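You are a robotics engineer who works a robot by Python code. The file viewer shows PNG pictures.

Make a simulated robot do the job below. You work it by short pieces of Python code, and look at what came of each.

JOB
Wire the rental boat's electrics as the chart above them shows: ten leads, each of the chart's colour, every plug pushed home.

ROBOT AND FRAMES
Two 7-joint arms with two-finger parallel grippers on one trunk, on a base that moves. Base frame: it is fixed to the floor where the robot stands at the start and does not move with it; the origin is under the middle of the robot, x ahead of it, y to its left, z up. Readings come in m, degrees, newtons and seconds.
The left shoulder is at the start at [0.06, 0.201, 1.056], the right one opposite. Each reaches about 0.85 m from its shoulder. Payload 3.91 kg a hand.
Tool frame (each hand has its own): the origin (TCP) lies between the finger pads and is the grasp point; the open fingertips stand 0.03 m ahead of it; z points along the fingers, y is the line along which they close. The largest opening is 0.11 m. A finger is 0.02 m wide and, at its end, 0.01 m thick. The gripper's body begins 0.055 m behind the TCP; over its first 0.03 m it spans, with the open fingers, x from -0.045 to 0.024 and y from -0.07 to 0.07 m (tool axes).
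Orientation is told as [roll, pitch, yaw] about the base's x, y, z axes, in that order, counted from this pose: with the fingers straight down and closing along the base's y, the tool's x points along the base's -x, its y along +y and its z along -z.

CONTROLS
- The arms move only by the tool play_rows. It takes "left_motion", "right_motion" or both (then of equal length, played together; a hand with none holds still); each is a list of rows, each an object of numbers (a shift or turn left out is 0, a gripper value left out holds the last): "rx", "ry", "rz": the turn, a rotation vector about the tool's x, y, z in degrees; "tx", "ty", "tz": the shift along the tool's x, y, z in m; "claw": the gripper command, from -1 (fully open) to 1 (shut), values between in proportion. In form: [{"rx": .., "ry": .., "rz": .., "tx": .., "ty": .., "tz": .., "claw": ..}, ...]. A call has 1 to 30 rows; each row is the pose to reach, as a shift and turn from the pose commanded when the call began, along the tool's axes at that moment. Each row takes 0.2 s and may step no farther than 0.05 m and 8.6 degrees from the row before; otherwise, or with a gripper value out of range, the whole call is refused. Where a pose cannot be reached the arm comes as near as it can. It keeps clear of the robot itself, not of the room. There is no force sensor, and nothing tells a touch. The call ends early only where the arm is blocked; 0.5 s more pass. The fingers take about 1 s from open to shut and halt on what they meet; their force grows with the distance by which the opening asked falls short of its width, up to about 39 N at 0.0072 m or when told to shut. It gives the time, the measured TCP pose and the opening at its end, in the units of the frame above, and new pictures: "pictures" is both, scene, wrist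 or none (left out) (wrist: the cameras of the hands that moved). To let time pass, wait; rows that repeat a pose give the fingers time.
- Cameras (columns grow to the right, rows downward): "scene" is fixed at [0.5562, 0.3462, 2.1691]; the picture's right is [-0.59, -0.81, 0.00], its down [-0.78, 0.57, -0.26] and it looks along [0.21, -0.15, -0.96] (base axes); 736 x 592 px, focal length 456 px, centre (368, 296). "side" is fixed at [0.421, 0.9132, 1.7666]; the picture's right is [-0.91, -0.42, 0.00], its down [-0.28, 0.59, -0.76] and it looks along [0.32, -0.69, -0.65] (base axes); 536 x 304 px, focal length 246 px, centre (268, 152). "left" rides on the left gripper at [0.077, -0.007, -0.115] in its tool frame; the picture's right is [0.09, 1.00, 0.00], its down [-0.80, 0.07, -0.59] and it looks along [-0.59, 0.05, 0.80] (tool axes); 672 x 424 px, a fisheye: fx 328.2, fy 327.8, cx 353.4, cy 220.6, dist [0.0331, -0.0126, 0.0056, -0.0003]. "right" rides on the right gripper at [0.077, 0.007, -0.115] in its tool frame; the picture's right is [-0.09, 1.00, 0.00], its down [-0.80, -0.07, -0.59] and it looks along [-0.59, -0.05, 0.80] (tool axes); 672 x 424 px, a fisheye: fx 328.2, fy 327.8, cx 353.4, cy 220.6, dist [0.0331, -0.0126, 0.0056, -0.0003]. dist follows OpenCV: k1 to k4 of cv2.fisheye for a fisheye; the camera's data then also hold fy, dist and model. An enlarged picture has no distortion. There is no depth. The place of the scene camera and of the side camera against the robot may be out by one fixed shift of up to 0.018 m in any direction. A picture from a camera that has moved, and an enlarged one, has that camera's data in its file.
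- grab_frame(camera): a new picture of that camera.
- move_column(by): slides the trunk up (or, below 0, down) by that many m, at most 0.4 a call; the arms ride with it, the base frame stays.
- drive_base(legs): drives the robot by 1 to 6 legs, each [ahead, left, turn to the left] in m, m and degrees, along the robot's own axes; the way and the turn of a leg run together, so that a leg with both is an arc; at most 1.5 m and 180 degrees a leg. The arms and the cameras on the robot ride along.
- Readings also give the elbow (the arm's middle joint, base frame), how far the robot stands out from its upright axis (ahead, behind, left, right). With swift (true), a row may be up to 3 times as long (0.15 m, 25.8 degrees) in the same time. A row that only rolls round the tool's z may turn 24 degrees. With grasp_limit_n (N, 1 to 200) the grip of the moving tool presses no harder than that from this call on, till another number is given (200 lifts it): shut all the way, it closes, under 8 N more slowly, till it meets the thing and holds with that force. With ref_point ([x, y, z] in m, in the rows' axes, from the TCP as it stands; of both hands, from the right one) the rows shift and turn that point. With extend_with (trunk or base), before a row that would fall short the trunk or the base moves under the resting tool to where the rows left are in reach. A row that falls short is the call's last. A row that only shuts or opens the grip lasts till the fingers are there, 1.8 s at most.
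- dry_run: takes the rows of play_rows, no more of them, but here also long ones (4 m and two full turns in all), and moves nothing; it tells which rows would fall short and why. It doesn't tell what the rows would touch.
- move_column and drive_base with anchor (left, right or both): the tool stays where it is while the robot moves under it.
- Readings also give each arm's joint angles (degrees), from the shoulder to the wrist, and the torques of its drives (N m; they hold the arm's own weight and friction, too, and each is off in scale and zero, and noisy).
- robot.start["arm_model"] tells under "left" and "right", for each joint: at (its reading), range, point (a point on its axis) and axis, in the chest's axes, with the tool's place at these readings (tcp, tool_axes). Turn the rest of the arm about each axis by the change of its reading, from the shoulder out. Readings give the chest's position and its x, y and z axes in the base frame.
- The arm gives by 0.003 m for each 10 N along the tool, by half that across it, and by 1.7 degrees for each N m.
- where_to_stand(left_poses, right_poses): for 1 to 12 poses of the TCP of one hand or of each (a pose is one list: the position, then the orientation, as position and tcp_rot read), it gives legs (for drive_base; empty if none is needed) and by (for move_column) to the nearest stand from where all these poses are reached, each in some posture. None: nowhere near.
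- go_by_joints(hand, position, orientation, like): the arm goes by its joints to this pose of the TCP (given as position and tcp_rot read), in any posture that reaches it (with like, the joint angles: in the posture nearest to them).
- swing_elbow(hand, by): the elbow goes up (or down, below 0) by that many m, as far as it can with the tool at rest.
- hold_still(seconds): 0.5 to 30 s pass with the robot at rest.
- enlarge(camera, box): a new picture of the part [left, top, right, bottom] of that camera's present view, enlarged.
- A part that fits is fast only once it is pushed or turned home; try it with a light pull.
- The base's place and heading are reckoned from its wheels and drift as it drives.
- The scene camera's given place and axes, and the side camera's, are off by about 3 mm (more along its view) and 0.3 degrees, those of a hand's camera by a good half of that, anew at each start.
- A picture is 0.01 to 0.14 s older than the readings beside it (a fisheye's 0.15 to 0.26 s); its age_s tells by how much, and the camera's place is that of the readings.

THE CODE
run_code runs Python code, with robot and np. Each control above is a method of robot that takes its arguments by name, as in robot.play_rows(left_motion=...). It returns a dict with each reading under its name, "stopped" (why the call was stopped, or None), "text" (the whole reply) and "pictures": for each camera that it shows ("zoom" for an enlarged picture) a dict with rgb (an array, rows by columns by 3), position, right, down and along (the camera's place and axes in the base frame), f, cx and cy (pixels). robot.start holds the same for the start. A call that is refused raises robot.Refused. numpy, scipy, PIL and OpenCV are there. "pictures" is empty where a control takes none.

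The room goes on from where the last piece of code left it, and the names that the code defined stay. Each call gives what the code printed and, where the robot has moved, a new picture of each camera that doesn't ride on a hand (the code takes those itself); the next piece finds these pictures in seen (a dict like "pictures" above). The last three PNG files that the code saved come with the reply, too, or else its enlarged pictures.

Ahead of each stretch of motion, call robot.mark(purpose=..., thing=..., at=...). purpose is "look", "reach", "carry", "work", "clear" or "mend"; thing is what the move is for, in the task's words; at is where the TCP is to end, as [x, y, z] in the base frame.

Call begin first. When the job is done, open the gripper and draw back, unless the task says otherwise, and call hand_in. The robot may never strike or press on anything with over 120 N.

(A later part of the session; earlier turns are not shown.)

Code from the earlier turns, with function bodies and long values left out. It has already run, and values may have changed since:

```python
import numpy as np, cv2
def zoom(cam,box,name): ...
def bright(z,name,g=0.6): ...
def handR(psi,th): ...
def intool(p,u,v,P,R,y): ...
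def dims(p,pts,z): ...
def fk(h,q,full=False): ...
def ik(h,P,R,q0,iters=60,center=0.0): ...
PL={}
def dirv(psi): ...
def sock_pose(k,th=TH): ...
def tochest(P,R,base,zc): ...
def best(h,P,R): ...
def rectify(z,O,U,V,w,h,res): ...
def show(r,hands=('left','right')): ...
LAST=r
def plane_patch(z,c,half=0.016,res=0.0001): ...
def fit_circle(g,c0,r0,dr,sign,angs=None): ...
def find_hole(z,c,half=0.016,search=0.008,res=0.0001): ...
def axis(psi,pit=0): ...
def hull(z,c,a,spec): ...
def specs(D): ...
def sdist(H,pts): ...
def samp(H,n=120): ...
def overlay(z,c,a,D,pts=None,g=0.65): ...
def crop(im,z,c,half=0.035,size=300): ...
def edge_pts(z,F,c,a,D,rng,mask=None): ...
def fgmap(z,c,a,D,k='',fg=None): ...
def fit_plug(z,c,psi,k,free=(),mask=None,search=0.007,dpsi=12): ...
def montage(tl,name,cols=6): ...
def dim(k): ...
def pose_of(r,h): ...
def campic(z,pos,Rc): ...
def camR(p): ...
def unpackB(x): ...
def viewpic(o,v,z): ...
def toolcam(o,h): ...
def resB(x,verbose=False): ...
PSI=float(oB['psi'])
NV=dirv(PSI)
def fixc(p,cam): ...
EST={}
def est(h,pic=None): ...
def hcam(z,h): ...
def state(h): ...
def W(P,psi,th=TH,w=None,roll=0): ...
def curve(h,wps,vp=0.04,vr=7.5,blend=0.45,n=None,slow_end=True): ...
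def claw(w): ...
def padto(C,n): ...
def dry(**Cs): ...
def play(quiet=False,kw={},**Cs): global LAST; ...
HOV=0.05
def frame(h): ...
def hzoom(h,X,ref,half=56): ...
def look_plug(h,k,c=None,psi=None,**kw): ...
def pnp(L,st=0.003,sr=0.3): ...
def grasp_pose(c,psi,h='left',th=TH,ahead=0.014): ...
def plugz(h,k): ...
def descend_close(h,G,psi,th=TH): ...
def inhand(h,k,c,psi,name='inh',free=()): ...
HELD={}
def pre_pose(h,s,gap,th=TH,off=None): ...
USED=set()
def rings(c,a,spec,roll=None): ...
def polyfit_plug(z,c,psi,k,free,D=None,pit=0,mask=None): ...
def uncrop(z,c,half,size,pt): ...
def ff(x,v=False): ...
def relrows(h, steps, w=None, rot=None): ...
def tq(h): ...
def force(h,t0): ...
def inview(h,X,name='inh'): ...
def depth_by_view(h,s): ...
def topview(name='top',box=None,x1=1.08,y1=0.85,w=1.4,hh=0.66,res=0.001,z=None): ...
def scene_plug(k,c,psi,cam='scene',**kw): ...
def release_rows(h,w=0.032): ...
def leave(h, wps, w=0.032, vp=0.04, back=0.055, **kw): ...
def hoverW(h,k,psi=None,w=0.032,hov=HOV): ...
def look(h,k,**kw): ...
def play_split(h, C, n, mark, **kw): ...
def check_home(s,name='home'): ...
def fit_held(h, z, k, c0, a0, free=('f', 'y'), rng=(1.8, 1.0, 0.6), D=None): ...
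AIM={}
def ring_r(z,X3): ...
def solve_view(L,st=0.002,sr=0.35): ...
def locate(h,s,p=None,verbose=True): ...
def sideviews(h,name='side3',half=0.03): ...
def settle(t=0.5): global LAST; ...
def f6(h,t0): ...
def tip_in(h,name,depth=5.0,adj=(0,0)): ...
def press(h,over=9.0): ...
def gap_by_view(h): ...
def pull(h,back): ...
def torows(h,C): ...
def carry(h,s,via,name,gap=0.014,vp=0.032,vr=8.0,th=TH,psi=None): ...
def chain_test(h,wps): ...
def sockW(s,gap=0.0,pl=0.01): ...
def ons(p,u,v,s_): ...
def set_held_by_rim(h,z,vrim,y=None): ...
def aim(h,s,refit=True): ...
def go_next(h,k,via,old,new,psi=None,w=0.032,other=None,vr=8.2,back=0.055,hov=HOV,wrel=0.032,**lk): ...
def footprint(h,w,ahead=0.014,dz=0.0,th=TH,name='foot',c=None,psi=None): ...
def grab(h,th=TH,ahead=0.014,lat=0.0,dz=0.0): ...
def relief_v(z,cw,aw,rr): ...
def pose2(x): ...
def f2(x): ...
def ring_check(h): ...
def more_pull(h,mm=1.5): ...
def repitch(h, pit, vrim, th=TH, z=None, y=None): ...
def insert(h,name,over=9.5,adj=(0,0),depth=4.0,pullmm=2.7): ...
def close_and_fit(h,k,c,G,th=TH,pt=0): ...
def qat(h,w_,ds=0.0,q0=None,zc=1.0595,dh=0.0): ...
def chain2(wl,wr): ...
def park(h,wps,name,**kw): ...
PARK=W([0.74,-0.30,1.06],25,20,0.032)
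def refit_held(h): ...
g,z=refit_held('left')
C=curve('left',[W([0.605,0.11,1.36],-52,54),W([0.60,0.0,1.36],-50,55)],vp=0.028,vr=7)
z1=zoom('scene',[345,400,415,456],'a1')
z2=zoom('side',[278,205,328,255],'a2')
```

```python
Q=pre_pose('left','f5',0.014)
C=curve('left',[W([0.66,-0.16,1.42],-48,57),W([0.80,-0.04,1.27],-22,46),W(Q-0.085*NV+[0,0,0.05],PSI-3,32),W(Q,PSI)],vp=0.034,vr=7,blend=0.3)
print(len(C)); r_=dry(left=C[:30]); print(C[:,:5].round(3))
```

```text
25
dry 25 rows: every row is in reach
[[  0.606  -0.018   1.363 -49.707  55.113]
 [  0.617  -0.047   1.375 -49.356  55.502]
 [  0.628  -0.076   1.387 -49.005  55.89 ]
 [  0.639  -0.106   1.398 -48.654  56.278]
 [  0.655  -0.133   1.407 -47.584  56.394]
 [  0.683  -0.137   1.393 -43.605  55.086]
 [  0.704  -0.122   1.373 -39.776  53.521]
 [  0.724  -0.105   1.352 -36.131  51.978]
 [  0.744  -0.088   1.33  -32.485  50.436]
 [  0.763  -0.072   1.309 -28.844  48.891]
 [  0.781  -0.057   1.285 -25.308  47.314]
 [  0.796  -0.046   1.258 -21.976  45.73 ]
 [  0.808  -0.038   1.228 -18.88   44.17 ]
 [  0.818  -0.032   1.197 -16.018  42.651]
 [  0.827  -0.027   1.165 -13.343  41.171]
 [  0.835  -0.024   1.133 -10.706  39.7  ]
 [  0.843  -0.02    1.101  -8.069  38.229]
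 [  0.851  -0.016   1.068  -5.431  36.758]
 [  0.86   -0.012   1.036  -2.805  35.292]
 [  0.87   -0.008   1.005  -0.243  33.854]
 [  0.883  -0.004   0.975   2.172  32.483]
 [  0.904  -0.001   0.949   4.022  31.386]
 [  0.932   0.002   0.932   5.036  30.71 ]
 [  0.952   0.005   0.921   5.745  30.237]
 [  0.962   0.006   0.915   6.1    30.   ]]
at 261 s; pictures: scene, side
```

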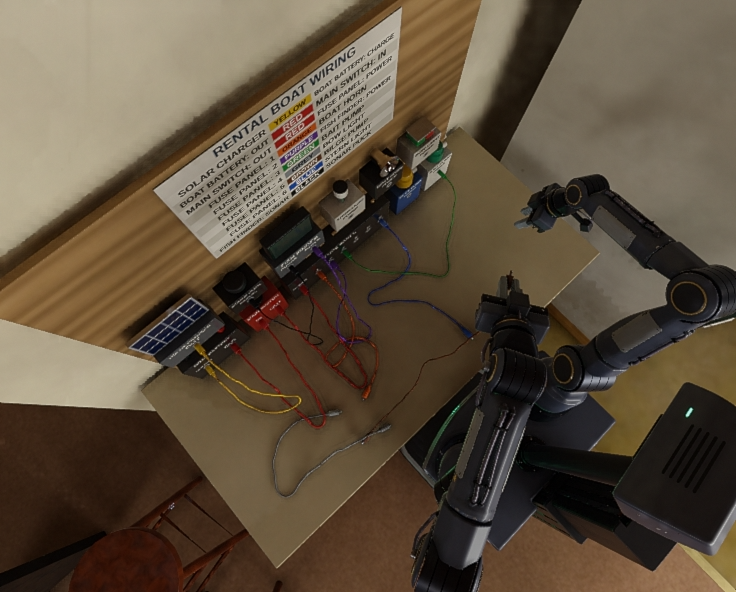

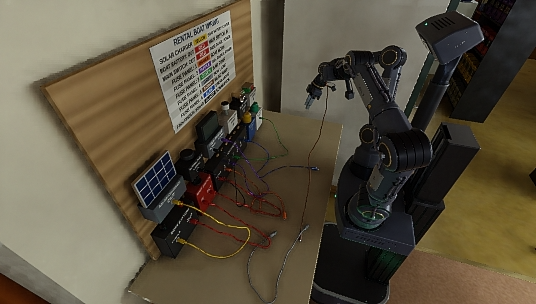

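```python
ext=np.array([C[-1]+np.r_[NV*t_,0,0,0,0] for t_ in (0.02,0.04)])
if 'every row' in dry(left=np.vstack([C,ext]))['text']:
    r=play(left=C)
    if not r['stopped']:
        settle(); d=aim('left','f5'); ring_check('left'); sideviews('left'); topview(box=[170,200,620,560])
```

```text
dry 27 rows: every row is in reach
left 25 rows; at [0.9608 0.0094 0.918 ] [ 5.9 30.1  0.3] off mm [-1.6  3.8  3.3] grip 0.0123 q [-22.8, 77.0, 23.0, 45.7, -67.4, 56.5, 58.0]
socket f5 seen True n 3 offset (n,s,z) [-3.8 -1.2  1.3] rot [ 0.04 -0.    0.05] res 0.1 sd [0.6 0.7 0.9]
slip fwd,y [-0.44  0.12] err 0.29
socket - tip (n,s,z) mm [14.4 -2.9 -1.8] axis yaw -0.1 pitch -0.0
ring r 9.634 centre [ 0.27 -0.19] e 1.39 -> socket shift (n,s,z) mm [-2.2 -0.1  1.1]
at 268 s; pictures: scene, side, pre.png, side3.png, top.png
```

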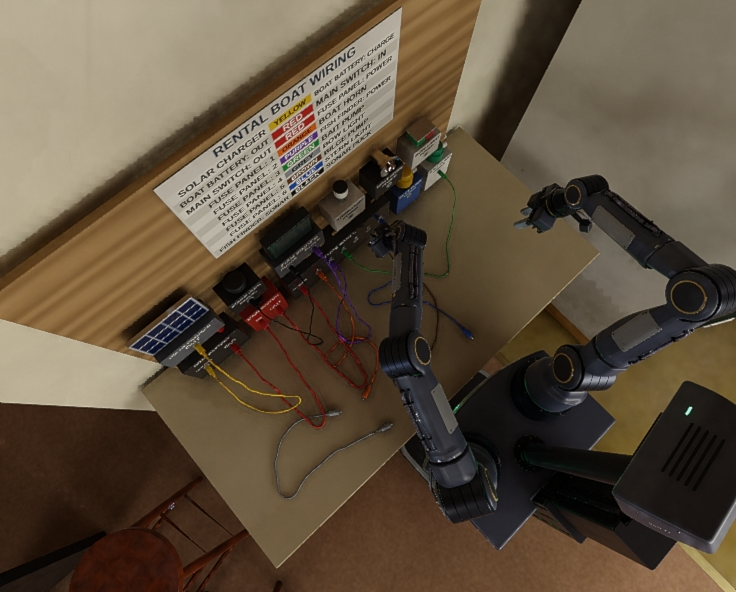

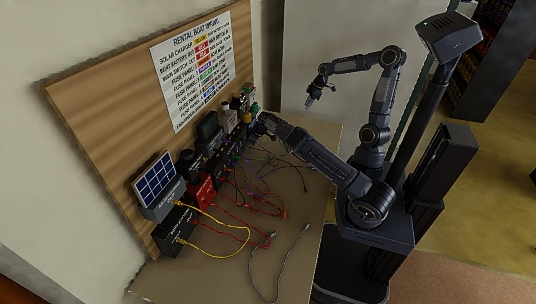

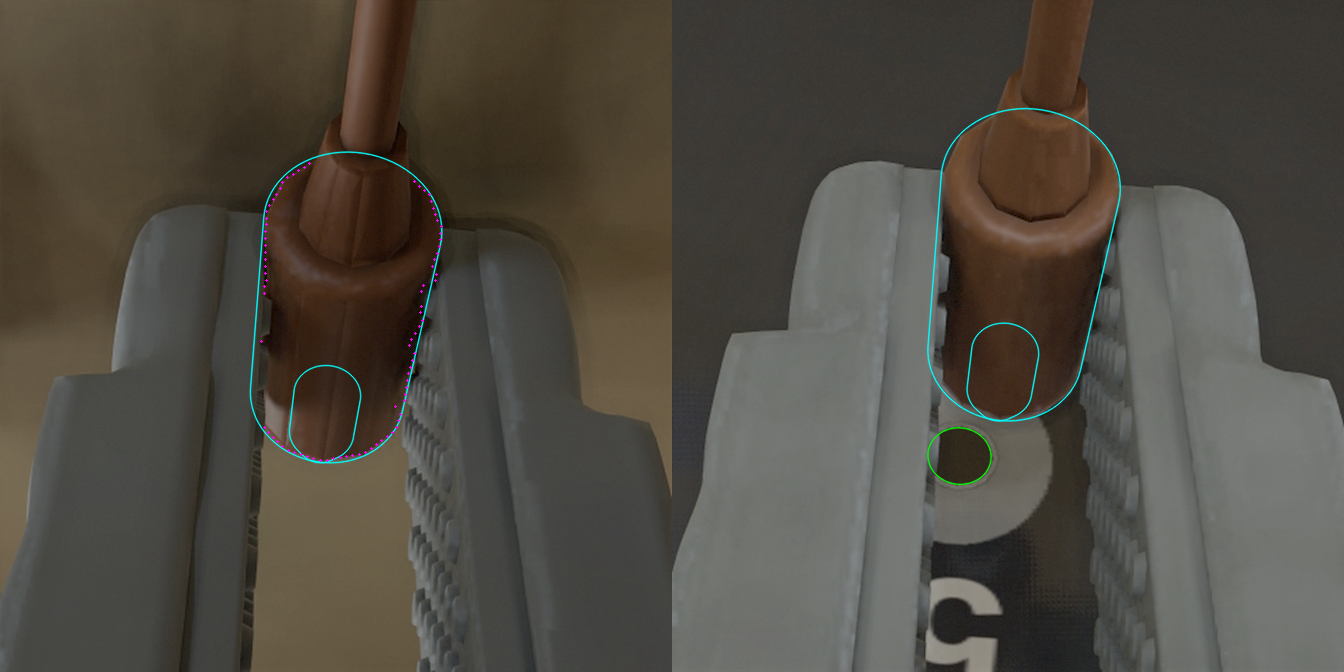

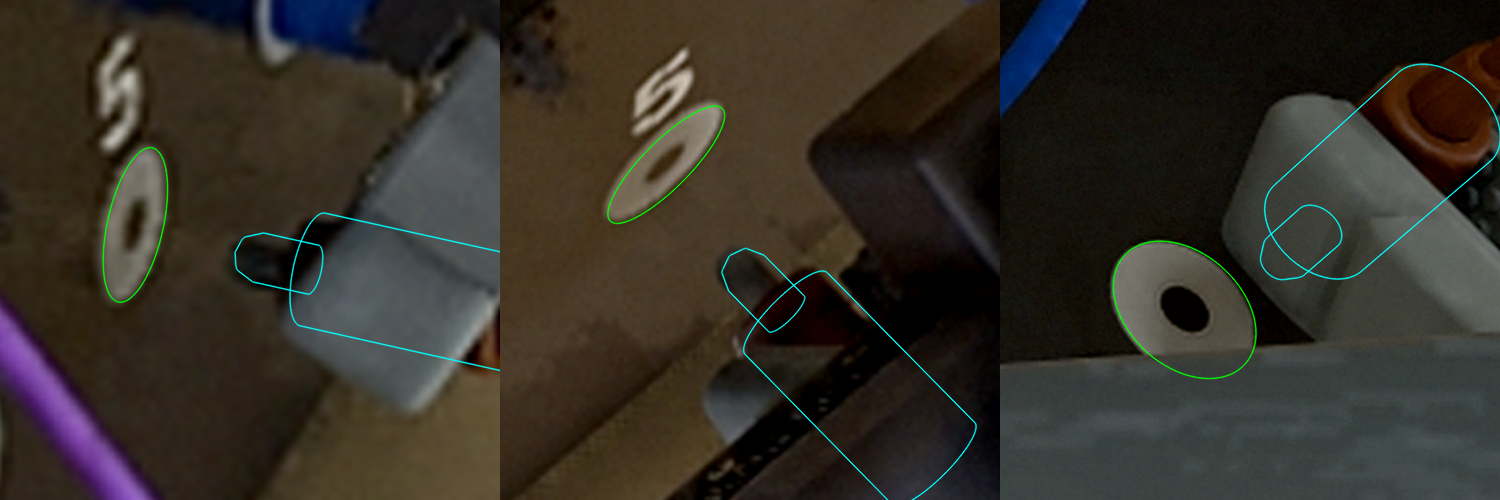

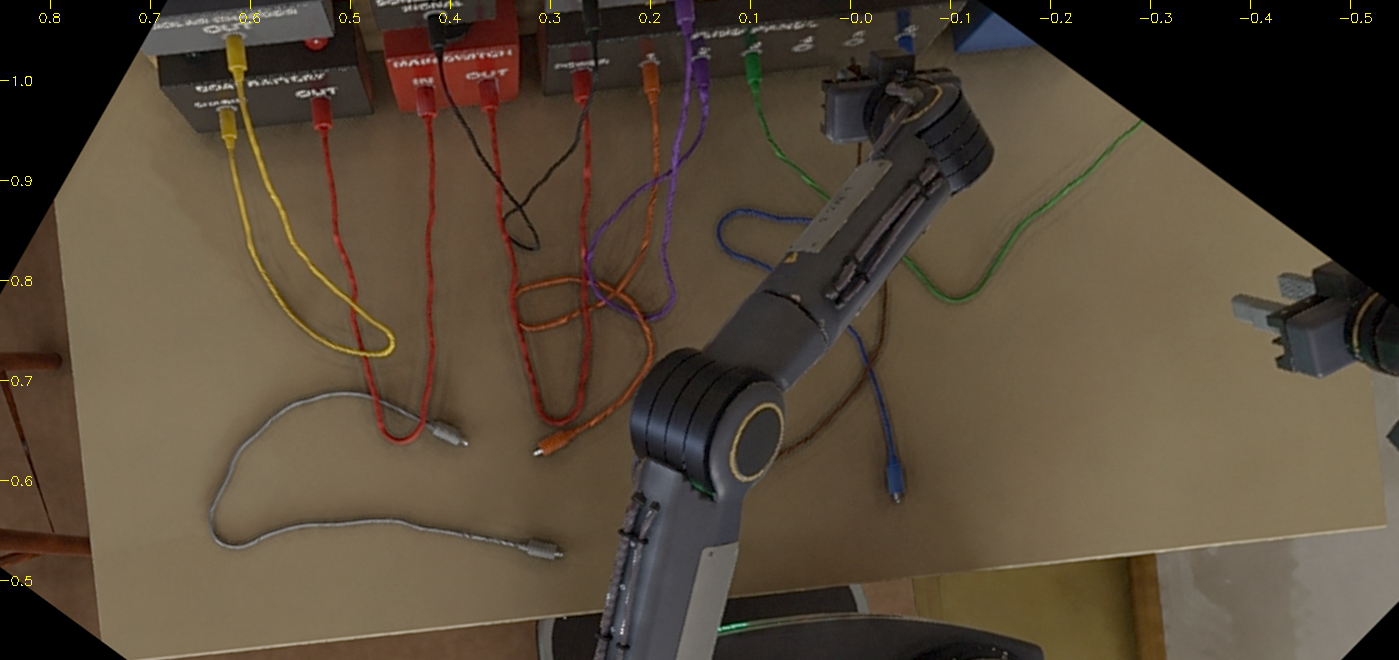

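```python
AIM['left']['d'][0]-=0.4
insert('left','brown lead, first plug into FUSE PANEL 5',adj=(-0.2,0.3))
```

```text
tip in: moved [18.5 -3.5 -0.8] of 18.0 force [ 3.7 -2.8 -0.9] dtau [-0.78  0.2  -0.2  -0.46  0.05 -0.84 -0.02]
press: force [23.1 -8.   1.8] dtau [ 0.19 -5.34 -1.56 -5.43 -1.67 -4.42  0.01] tilt 28.5
pull: force [-5.6  0.2 -0.4] dtau [-1.29  1.42  0.29  1.8   0.84  0.5   0.  ] tilt 30.3
socket f5 seen False n 2 offset (n,s,z) [-4.2 -2.6  0.6] rot [ 0.06 -0.06  0.11] res 0.0 sd [0.7 1.2 0.9]
face - socket (n,s,z) mm [-0.7 -0.2  0.4] slip [-0.4  0.2]
at 271 s; pictures: scene, side, seat.png
```

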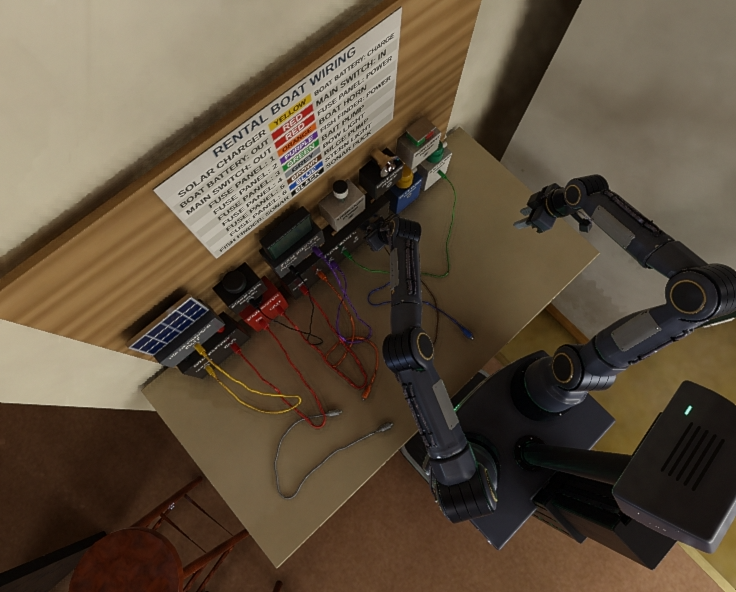

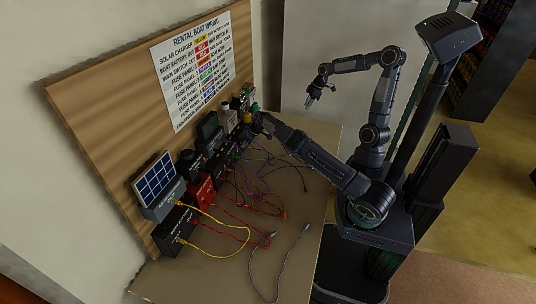

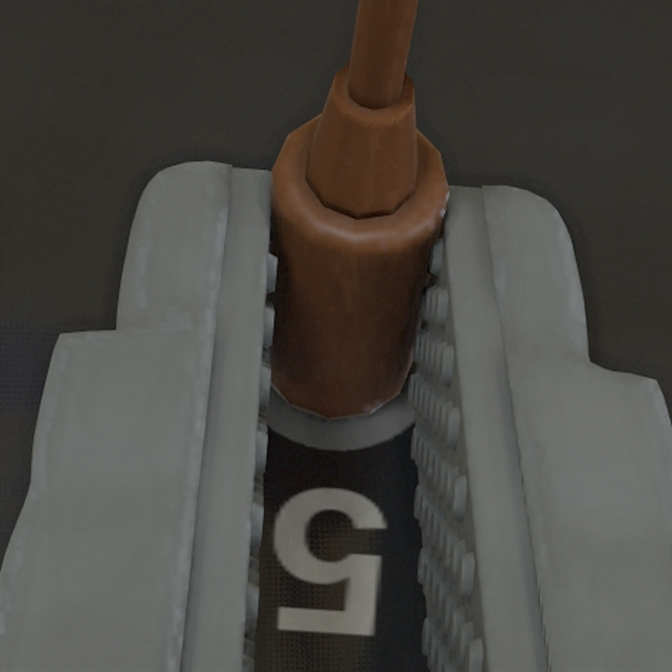

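```python
USED.add('f5')
PL['grey2']=scene_plug('grey2',[0.531,0.305],-100)
Hw=hoverW('left','grey2'); print(Hw)
chain_test('left',[W([0.96,0.008,0.965],6),W([0.78,0.14,1.02],-35),Hw,W(Hw[:3]-[0,0,0.05],Hw[3]),W([0.55,0.31,1.0],-90),W([0.56,0.22,1.25],-60,48),W([0.50,0.0,1.40],-60,58),W([0.80,0.03,1.25],-20,45),sockW('f4',0.014),sockW('f4',-0.025)])
```

```text
grey2 scene [0.5295 0.308  0.8273] -101.6 err 0.19 93
[   0.5298    0.3197    0.9021 -101.6043   30.        0.        0.032 ]
segment ends [ 1  4  8  9 11 14 17 21 25 26]
dry 26 rows: every row is in reach
at 271 s; pictures: scene, side, sp_grey2.png
```

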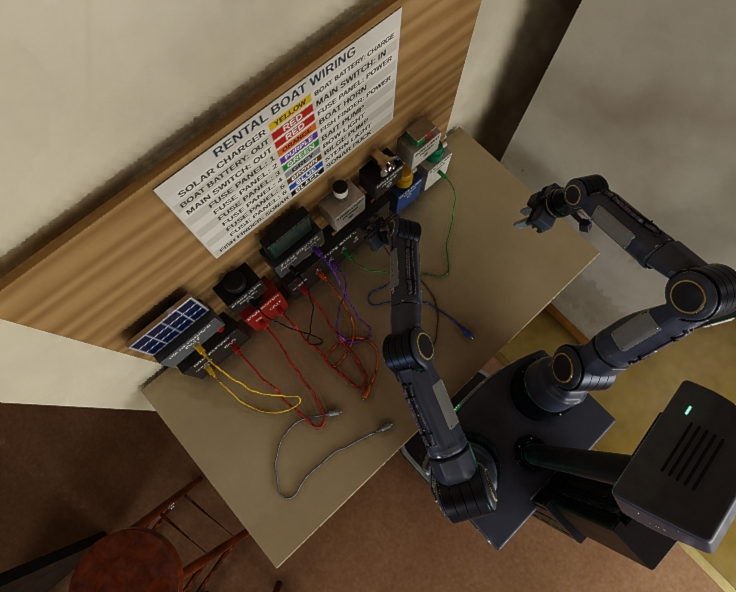

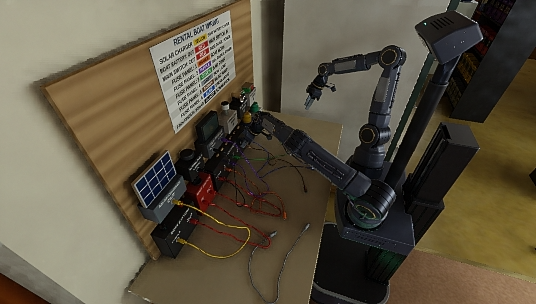

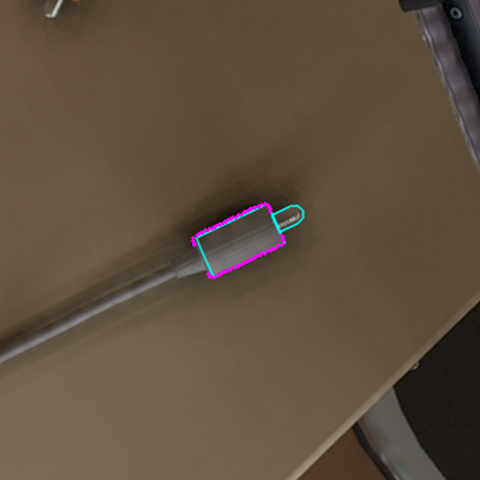

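```python
go_next('left','grey2',lambda Hw:[W([0.78,0.14,1.02],-35),W(Hw[:3]+[0.03,-0.02,0.05],-90)],'brown lead, plug in FUSE PANEL 5','grey lead, first plug',vr=7.5)
check_home('f5'); topview(box=[170,200,620,560])
```

```text
dry 18 rows: every row is in reach
left 18 rows; at [0.5308 0.3204 0.9035] [-101.6   30.3   -0.1] off mm [1.  0.7 1.4] grip 0.0321 q [87.3, 50.2, 81.6, 127.8, -46.6, 65.3, -82.9]
grey2 at [0.5286 0.3071 0.8282] psi -102.3 moved mm [1.6 1.1 0. ] err 0.11 96 pit 0.0 {'r': 6.9, 'L': 26.0, 'pr': 3.0, 'pl': 10.0}
at 277 s; pictures: scene, side, look.png, home.png, top.png
```

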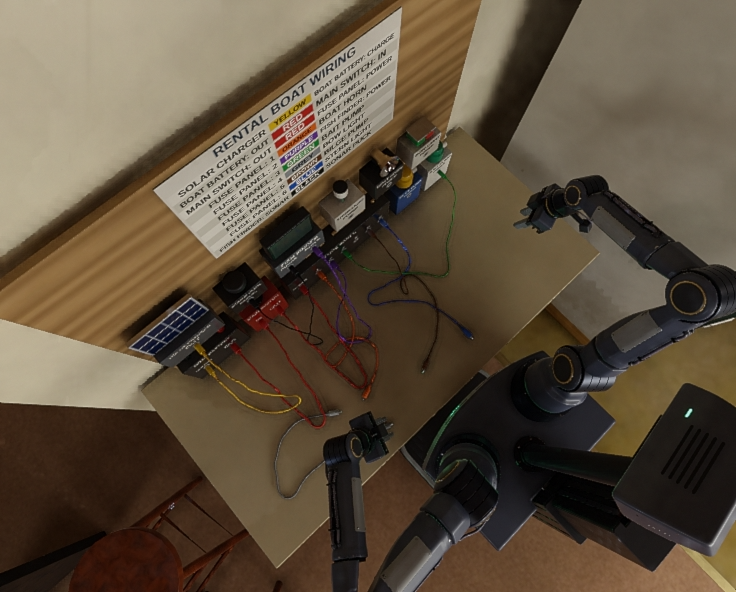

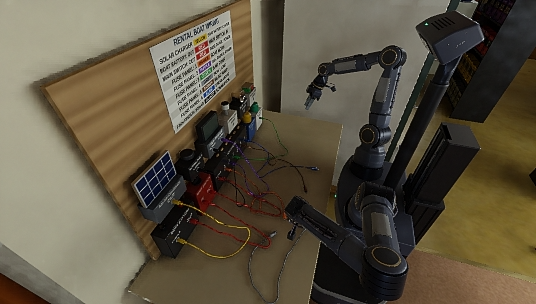

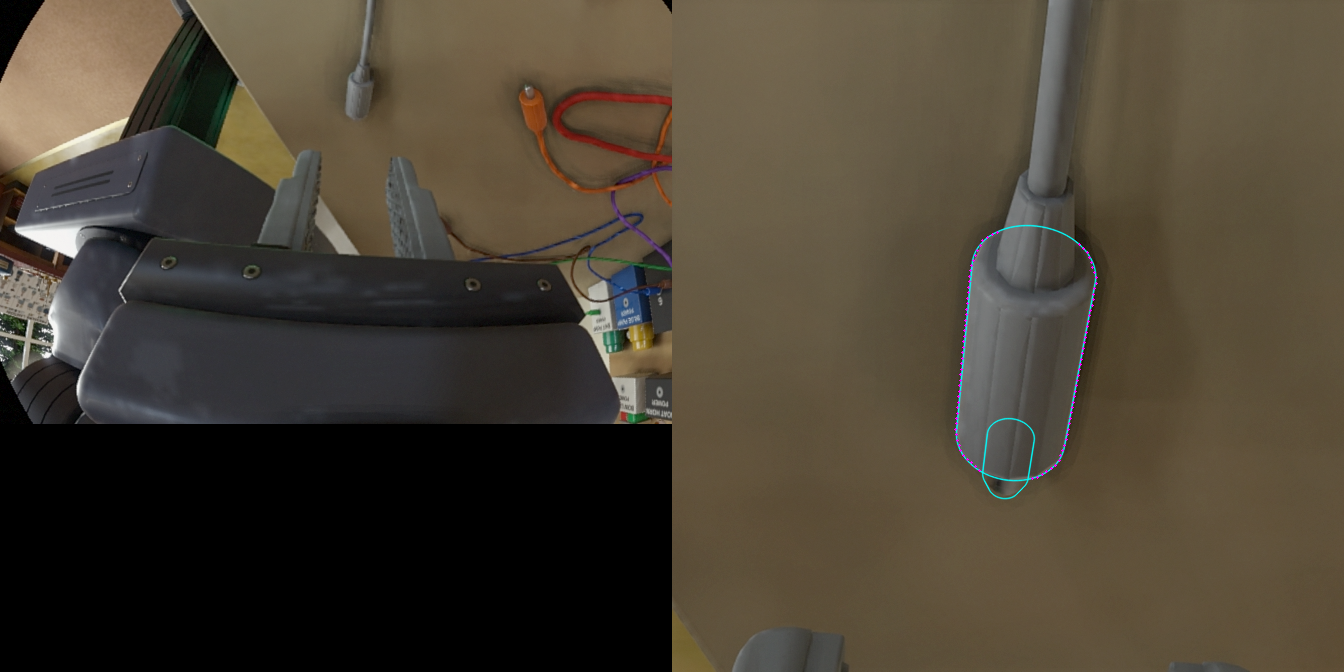

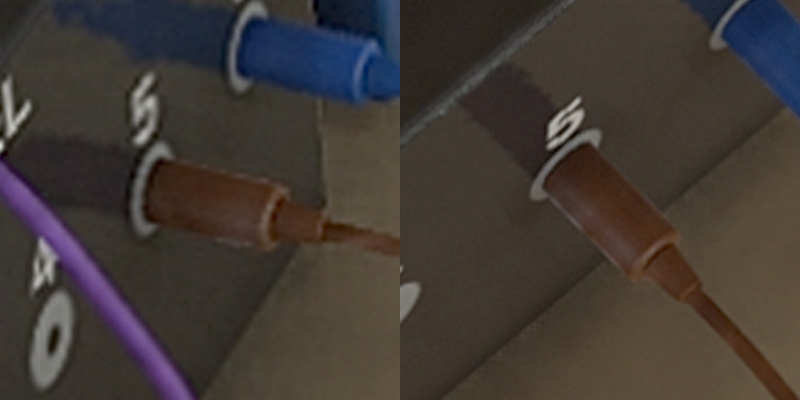

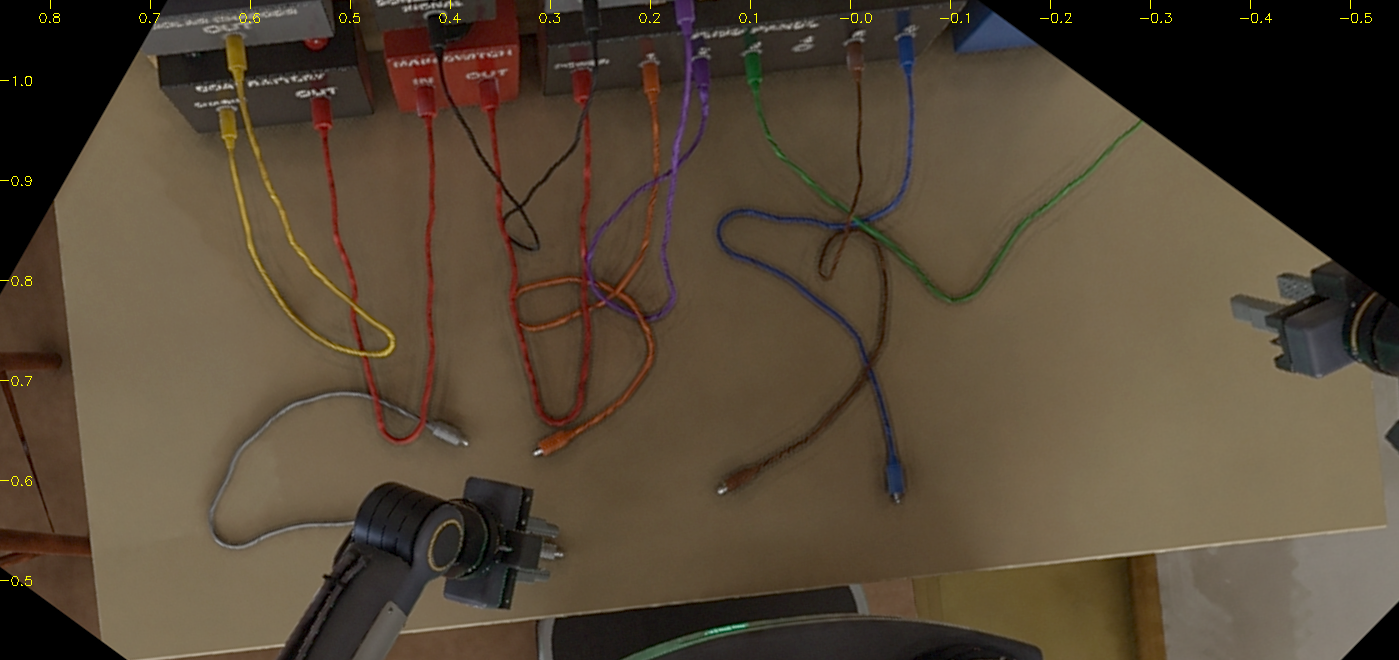

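```python
print(LAST['left_elbow'],LAST['stands out'])
PL['brown2']=scene_plug('brown2',[0.597,0.113],115)
Hw=hoverW('right','brown2'); print(Hw)
chain_test('right',[W([0.66,-0.05,1.0],80),Hw,W(Hw[:3]-[0,0,0.05],Hw[3]),W([0.63,0.08,0.96],105),W([0.78,-0.10,0.97],40),sockW('bilge',0.014),sockW('bilge',-0.025)])
```

```text
[0.2919, 0.5702, 1.1708] [0.442, 0.287, 0.599, 0.471]
brown2 scene [0.5998 0.113  0.8273] 122.5 err 0.44 94
[  0.605    0.0992   0.902  122.5301  30.       0.       0.032 ]
segment ends [ 6 10 11 14 21 26 27]
dry 27 rows: every row is in reach
at 277 s; pictures: scene, side, sp_brown2.png
```

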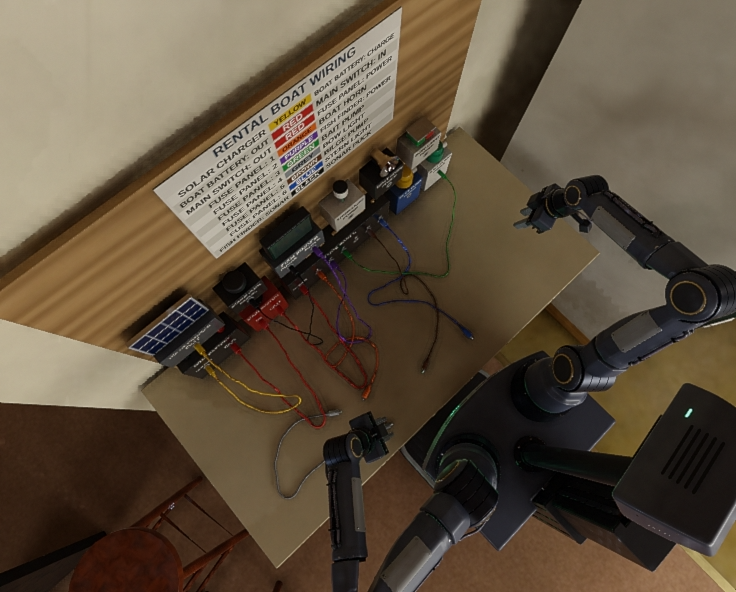

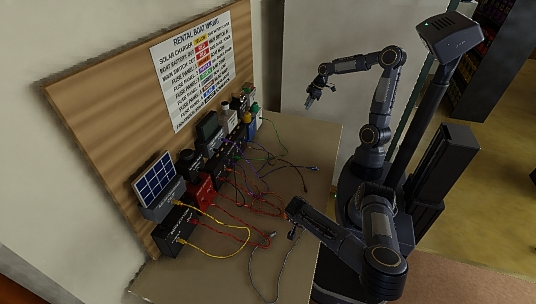

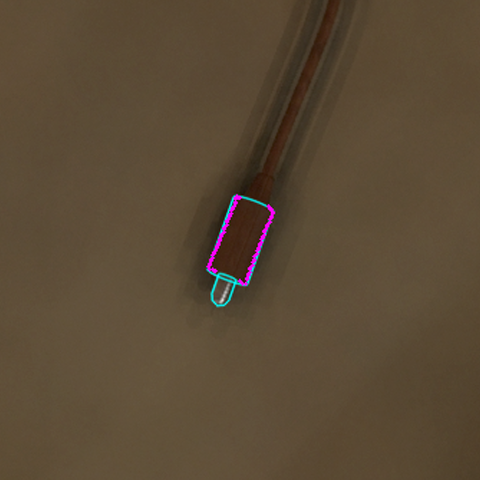

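```python
def reach(h,k,via,name,psi=None,w=0.032,vr=7.5,other=None,**lk):
    Hw=hoverW(h,k,psi=psi,w=w); C=curve(h,list(via(Hw))+[Hw],vp=0.04,vr=vr); Cs={h:C}
    if other: Cs.update(other)
    if len(C)>30 or 'every row' not in dry(**Cs)['text']: print('NOT MOVED',len(C)); return
    robot.mark(purpose='reach',thing=name,at=[float(v) for v in Hw[:3]-[0,0,HOV]])
    play(**Cs); settle(); return look(h,k,**lk)
reach('right','brown2',lambda Hw:[W([0.655,-0.03,0.99],90)],'brown lead, second plug',psi=120);
```

```text
dry 15 rows: every row is in reach
right 15 rows; at [0.6067 0.0996 0.9031] [119.7  30.    0.1] off mm [2.2 0.7 1.1] grip 0.0323 q [1.5, 42.1, 28.2, 118.5, -13.8, 31.8, -77.5]
brown2 at [0.5968 0.1127 0.8281] psi 120.3 moved mm [-0.7  1.7  0. ] err 0.18 93 pit 0.0 {'r': 6.9, 'L': 26.0, 'pr': 3.0, 'pl': 10.0}
at 281 s; pictures: scene, side, look.png
```

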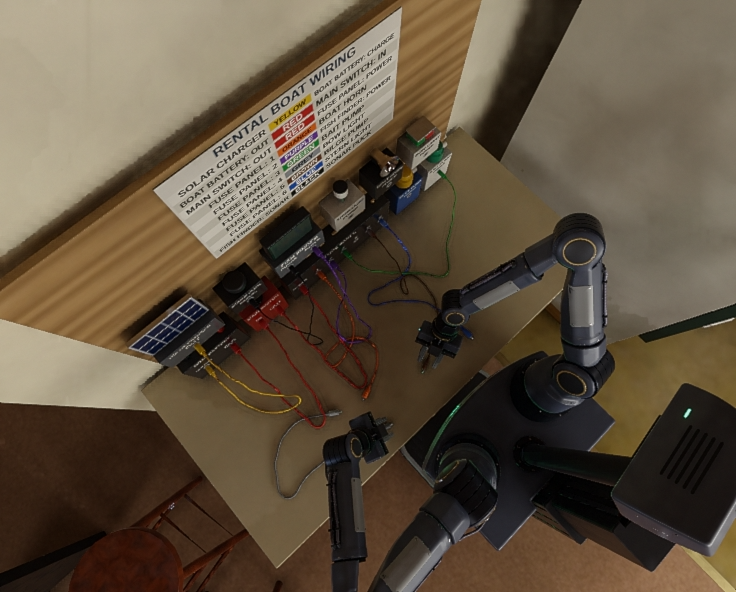

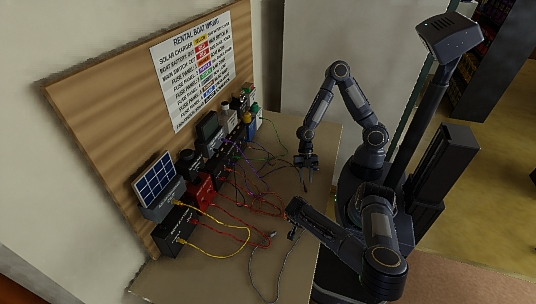

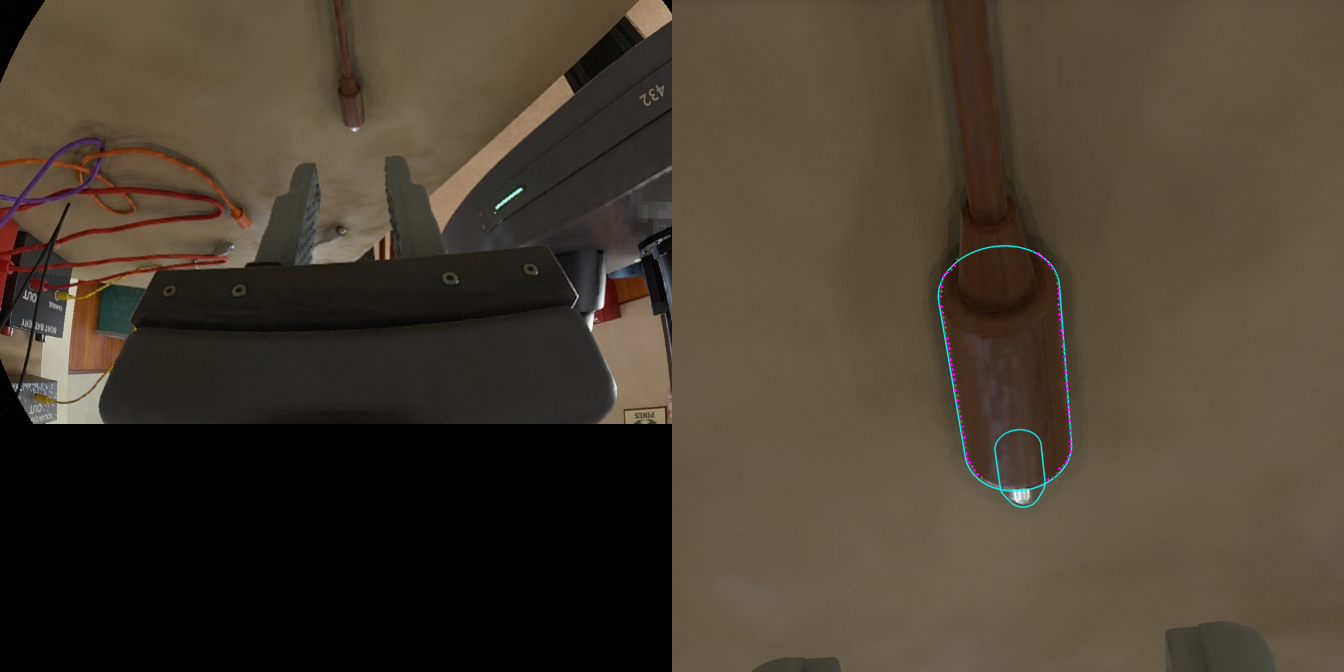

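```python
g=grab('right')
```

```text
right 6 rows; at [0.6027 0.0995 0.8515] [120.6  30.   -0.1] off mm [-1.2 -1.1 -0.5] grip 0.0125 q [1.0, 49.8, 23.8, 118.9, -17.9, 24.2, -78.8]
held brown2 fwd/y/up mm [ 14.73  -0.36 -23.57] err 0.28 | by size: dfwd,dy,dup [ 4.24 -0.23 -2.94] 0.14
at 283 s; pictures: scene, side, held.png
```

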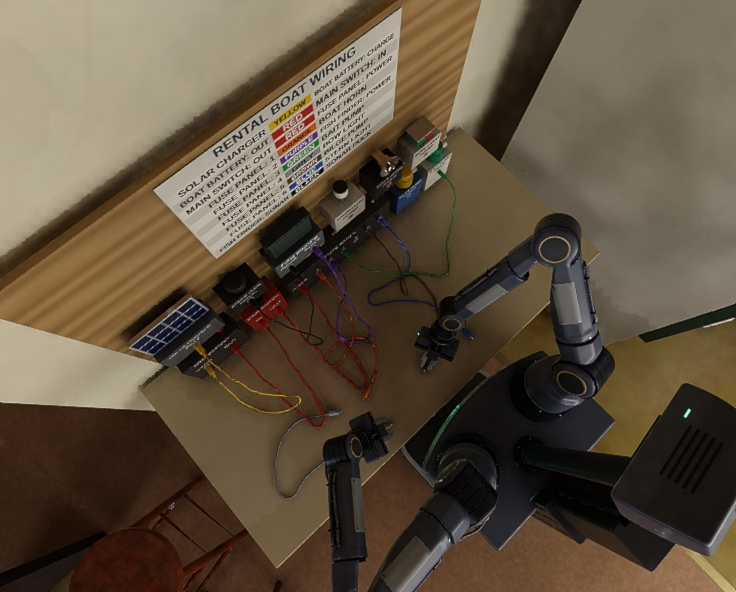

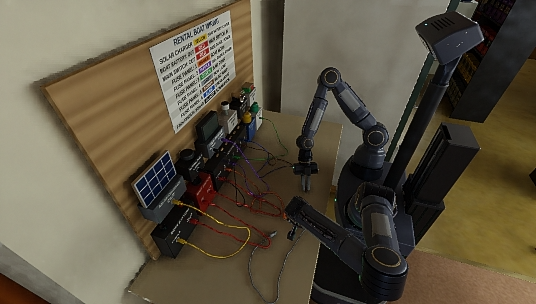

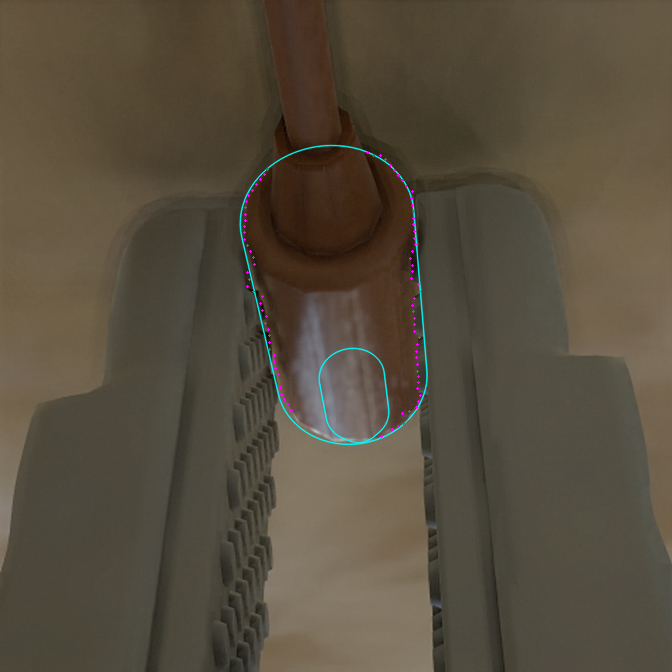

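```python
d=carry('right','bilge',lambda P,Q:[W(P+[0.02,-0.005,0.085],116),W([0.79,-0.03,1.0],55),W(Q-0.075*NV+[0,0,0.02],PSI+4)],'brown lead, second plug to BILGE PUMP')
if d is not None:
    ring_check('right'); sideviews('right')
```

```text
dry 20 rows: every row is in reach
right 20 rows; at [ 0.9779 -0.1608  0.9143] [ 5.7 30.   0.4] off mm [-1.1  1.3  0. ] grip 0.0125 q [-1.5, 48.0, -15.5, 75.7, -6.6, 24.7, -5.2]
socket bilge seen True n 2 offset (n,s,z) [-2.3 -2.1  0.7] rot [0.08 0.01 0.01] res 0.0 sd [0.9 1.  1. ]
slip fwd,y [-0.34 -0.04] err 0.39
socket - tip (n,s,z) mm [15.7 -1.8 -0.5] axis yaw -0.2 pitch -0.0
ring r 9.511 centre [ 0.12 -0.21] e 0.53 -> socket shift (n,s,z) mm [-0.  0.  0.]
at 288 s; pictures: scene, side, pre.png, side3.png
```

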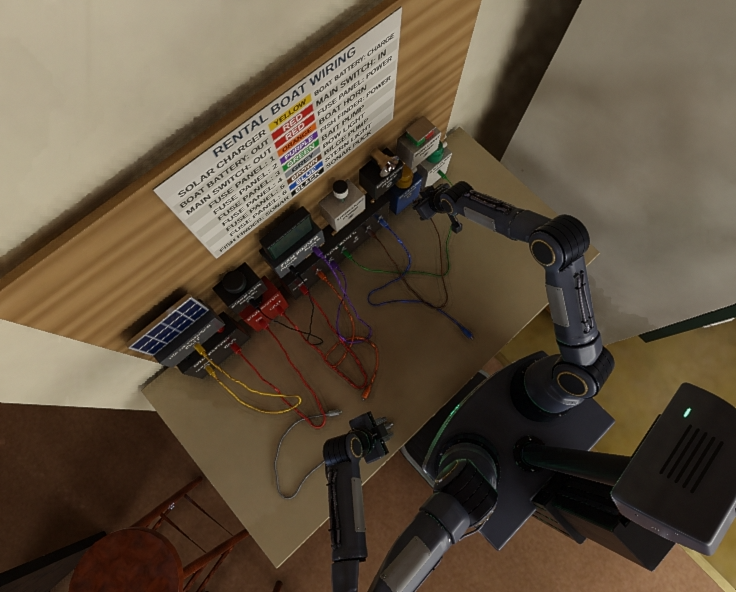

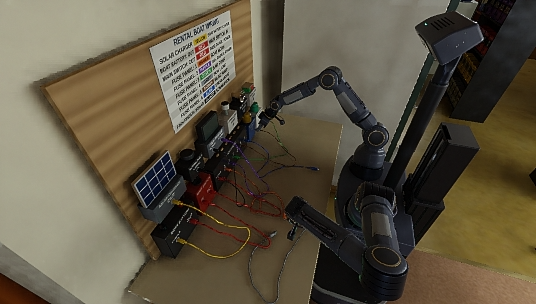

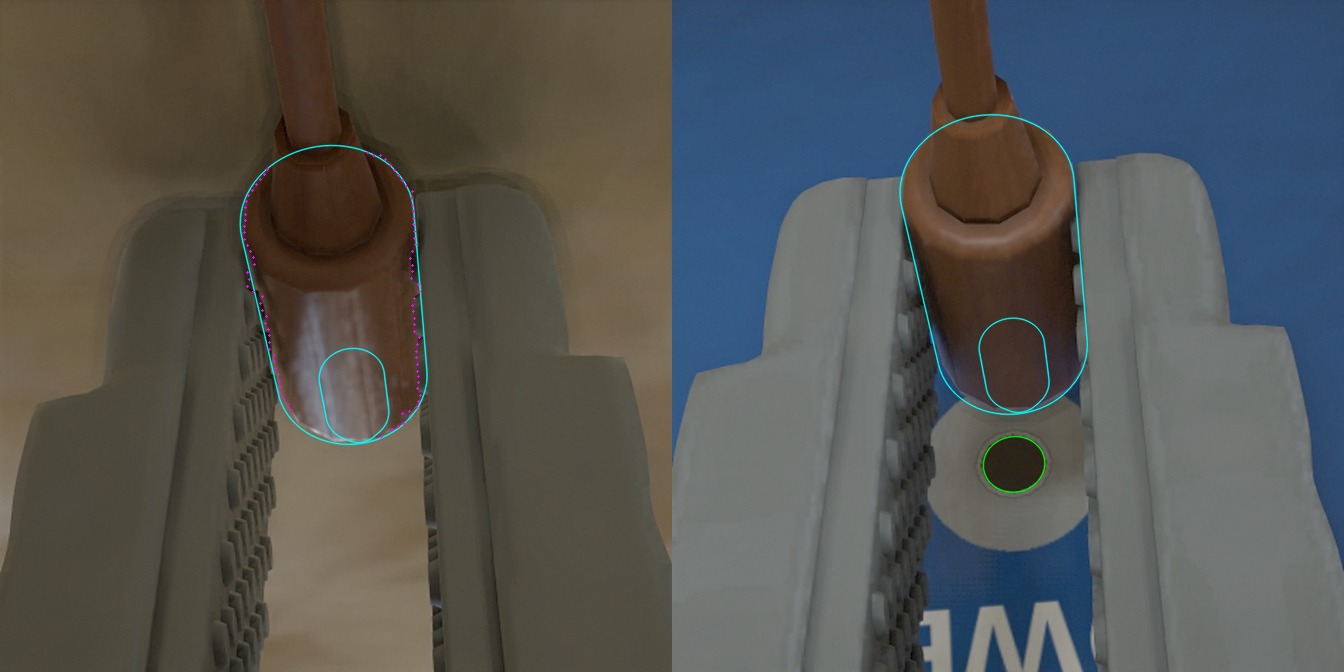

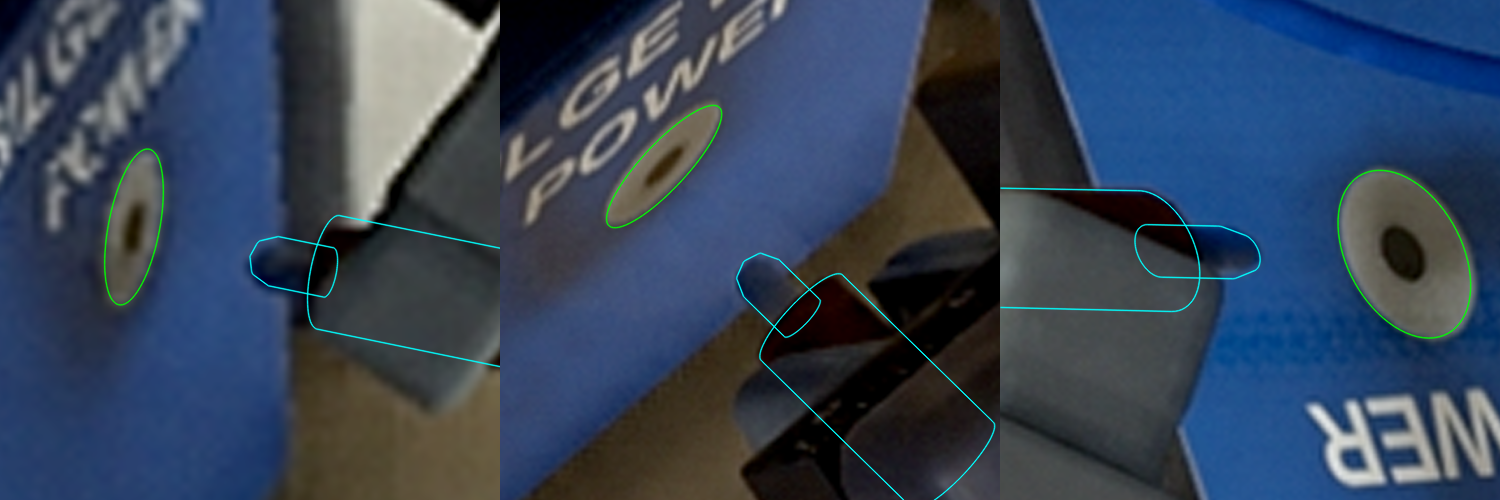

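```python
insert('right','brown lead, second plug into BILGE PUMP',adj=(0,0.1))
```

```text
tip in: moved [19.2 -1.4 -0.8] of 19.7 force [ 5.8  0.8 -3.3] dtau [-0.43  1.52  0.76 -0.87  0.17 -0.35  0.04]
press: force [25.3 -1.9 -2.1] dtau [-1.46 -1.84  1.03 -7.83  0.2  -4.18 -0.01] tilt 28.7
pull: force [-7.2  1.4  0.4] dtau [-0.32  0.92 -0.22  2.48 -0.16  1.17  0.03] tilt 30.3
socket bilge seen False n 0 offset (n,s,z) [-2.5 -1.7  0.8] rot [0. 0. 0.] res None sd None
face - socket (n,s,z) mm [ 0.3 -1.  -0.1] slip [-0.3  0.2]
at 291 s; pictures: scene, side, seat.png
```

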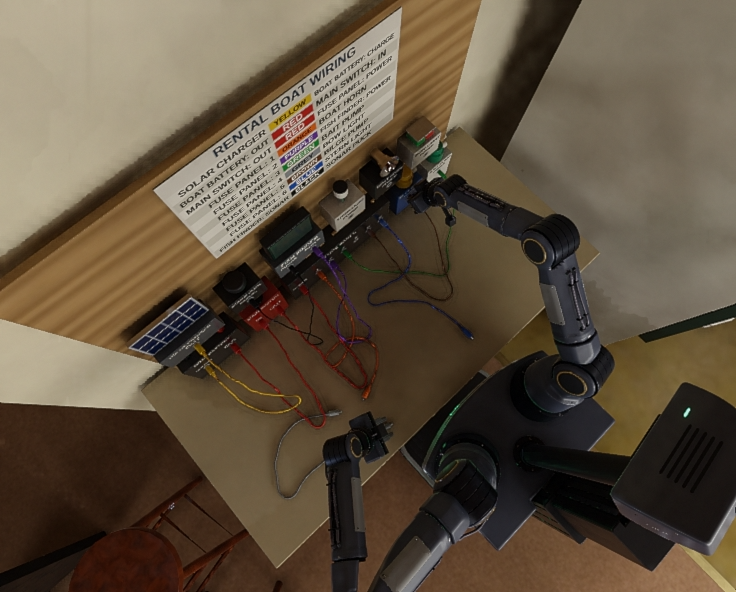

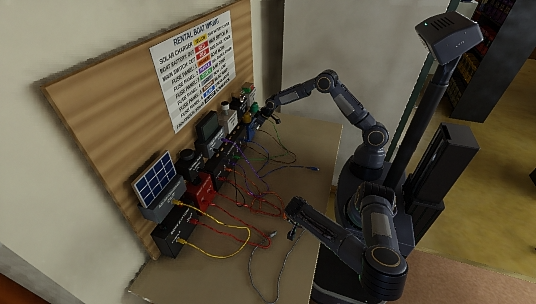

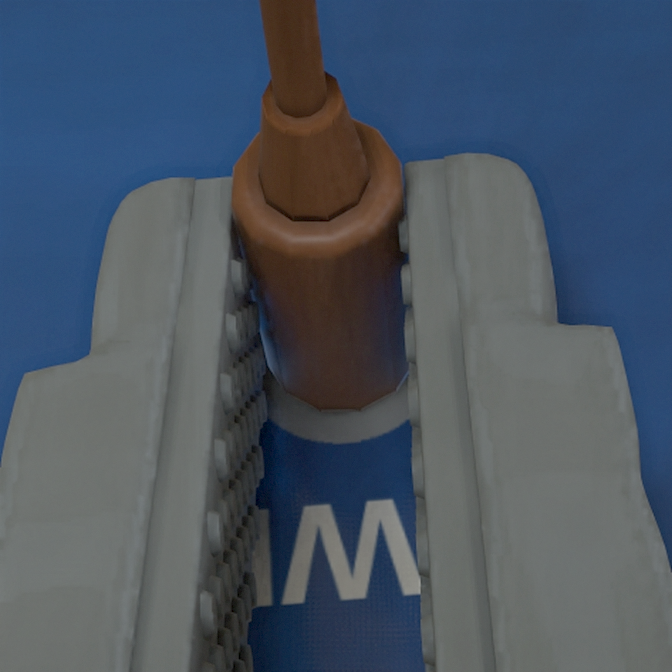

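```python
USED.add('bilge')
park('right',[PARK],'brown lead, plug in BILGE PUMP',vr=8.0)
check_home('bilge')
look('left','grey2'); topview(box=[170,200,620,560])
```

```text
dry 10 rows: every row is in reach
right 10 rows; at [ 0.7402 -0.2985  1.0619] [25.  19.9  0.2] off mm [0.2 1.5 1.9] grip 0.0325 q [16.0, 3.4, -10.0, 101.5, -3.1, 52.3, -46.5]
grey2 at [0.5284 0.3072 0.8282] psi -102.3 moved mm [1.4 1.1 0. ] err 0.11 96 pit 0.0 {'r': 6.9, 'L': 26.0, 'pr': 3.0, 'pl': 10.0}
at 295 s; pictures: scene, side, home.png, look.png, top.png
```

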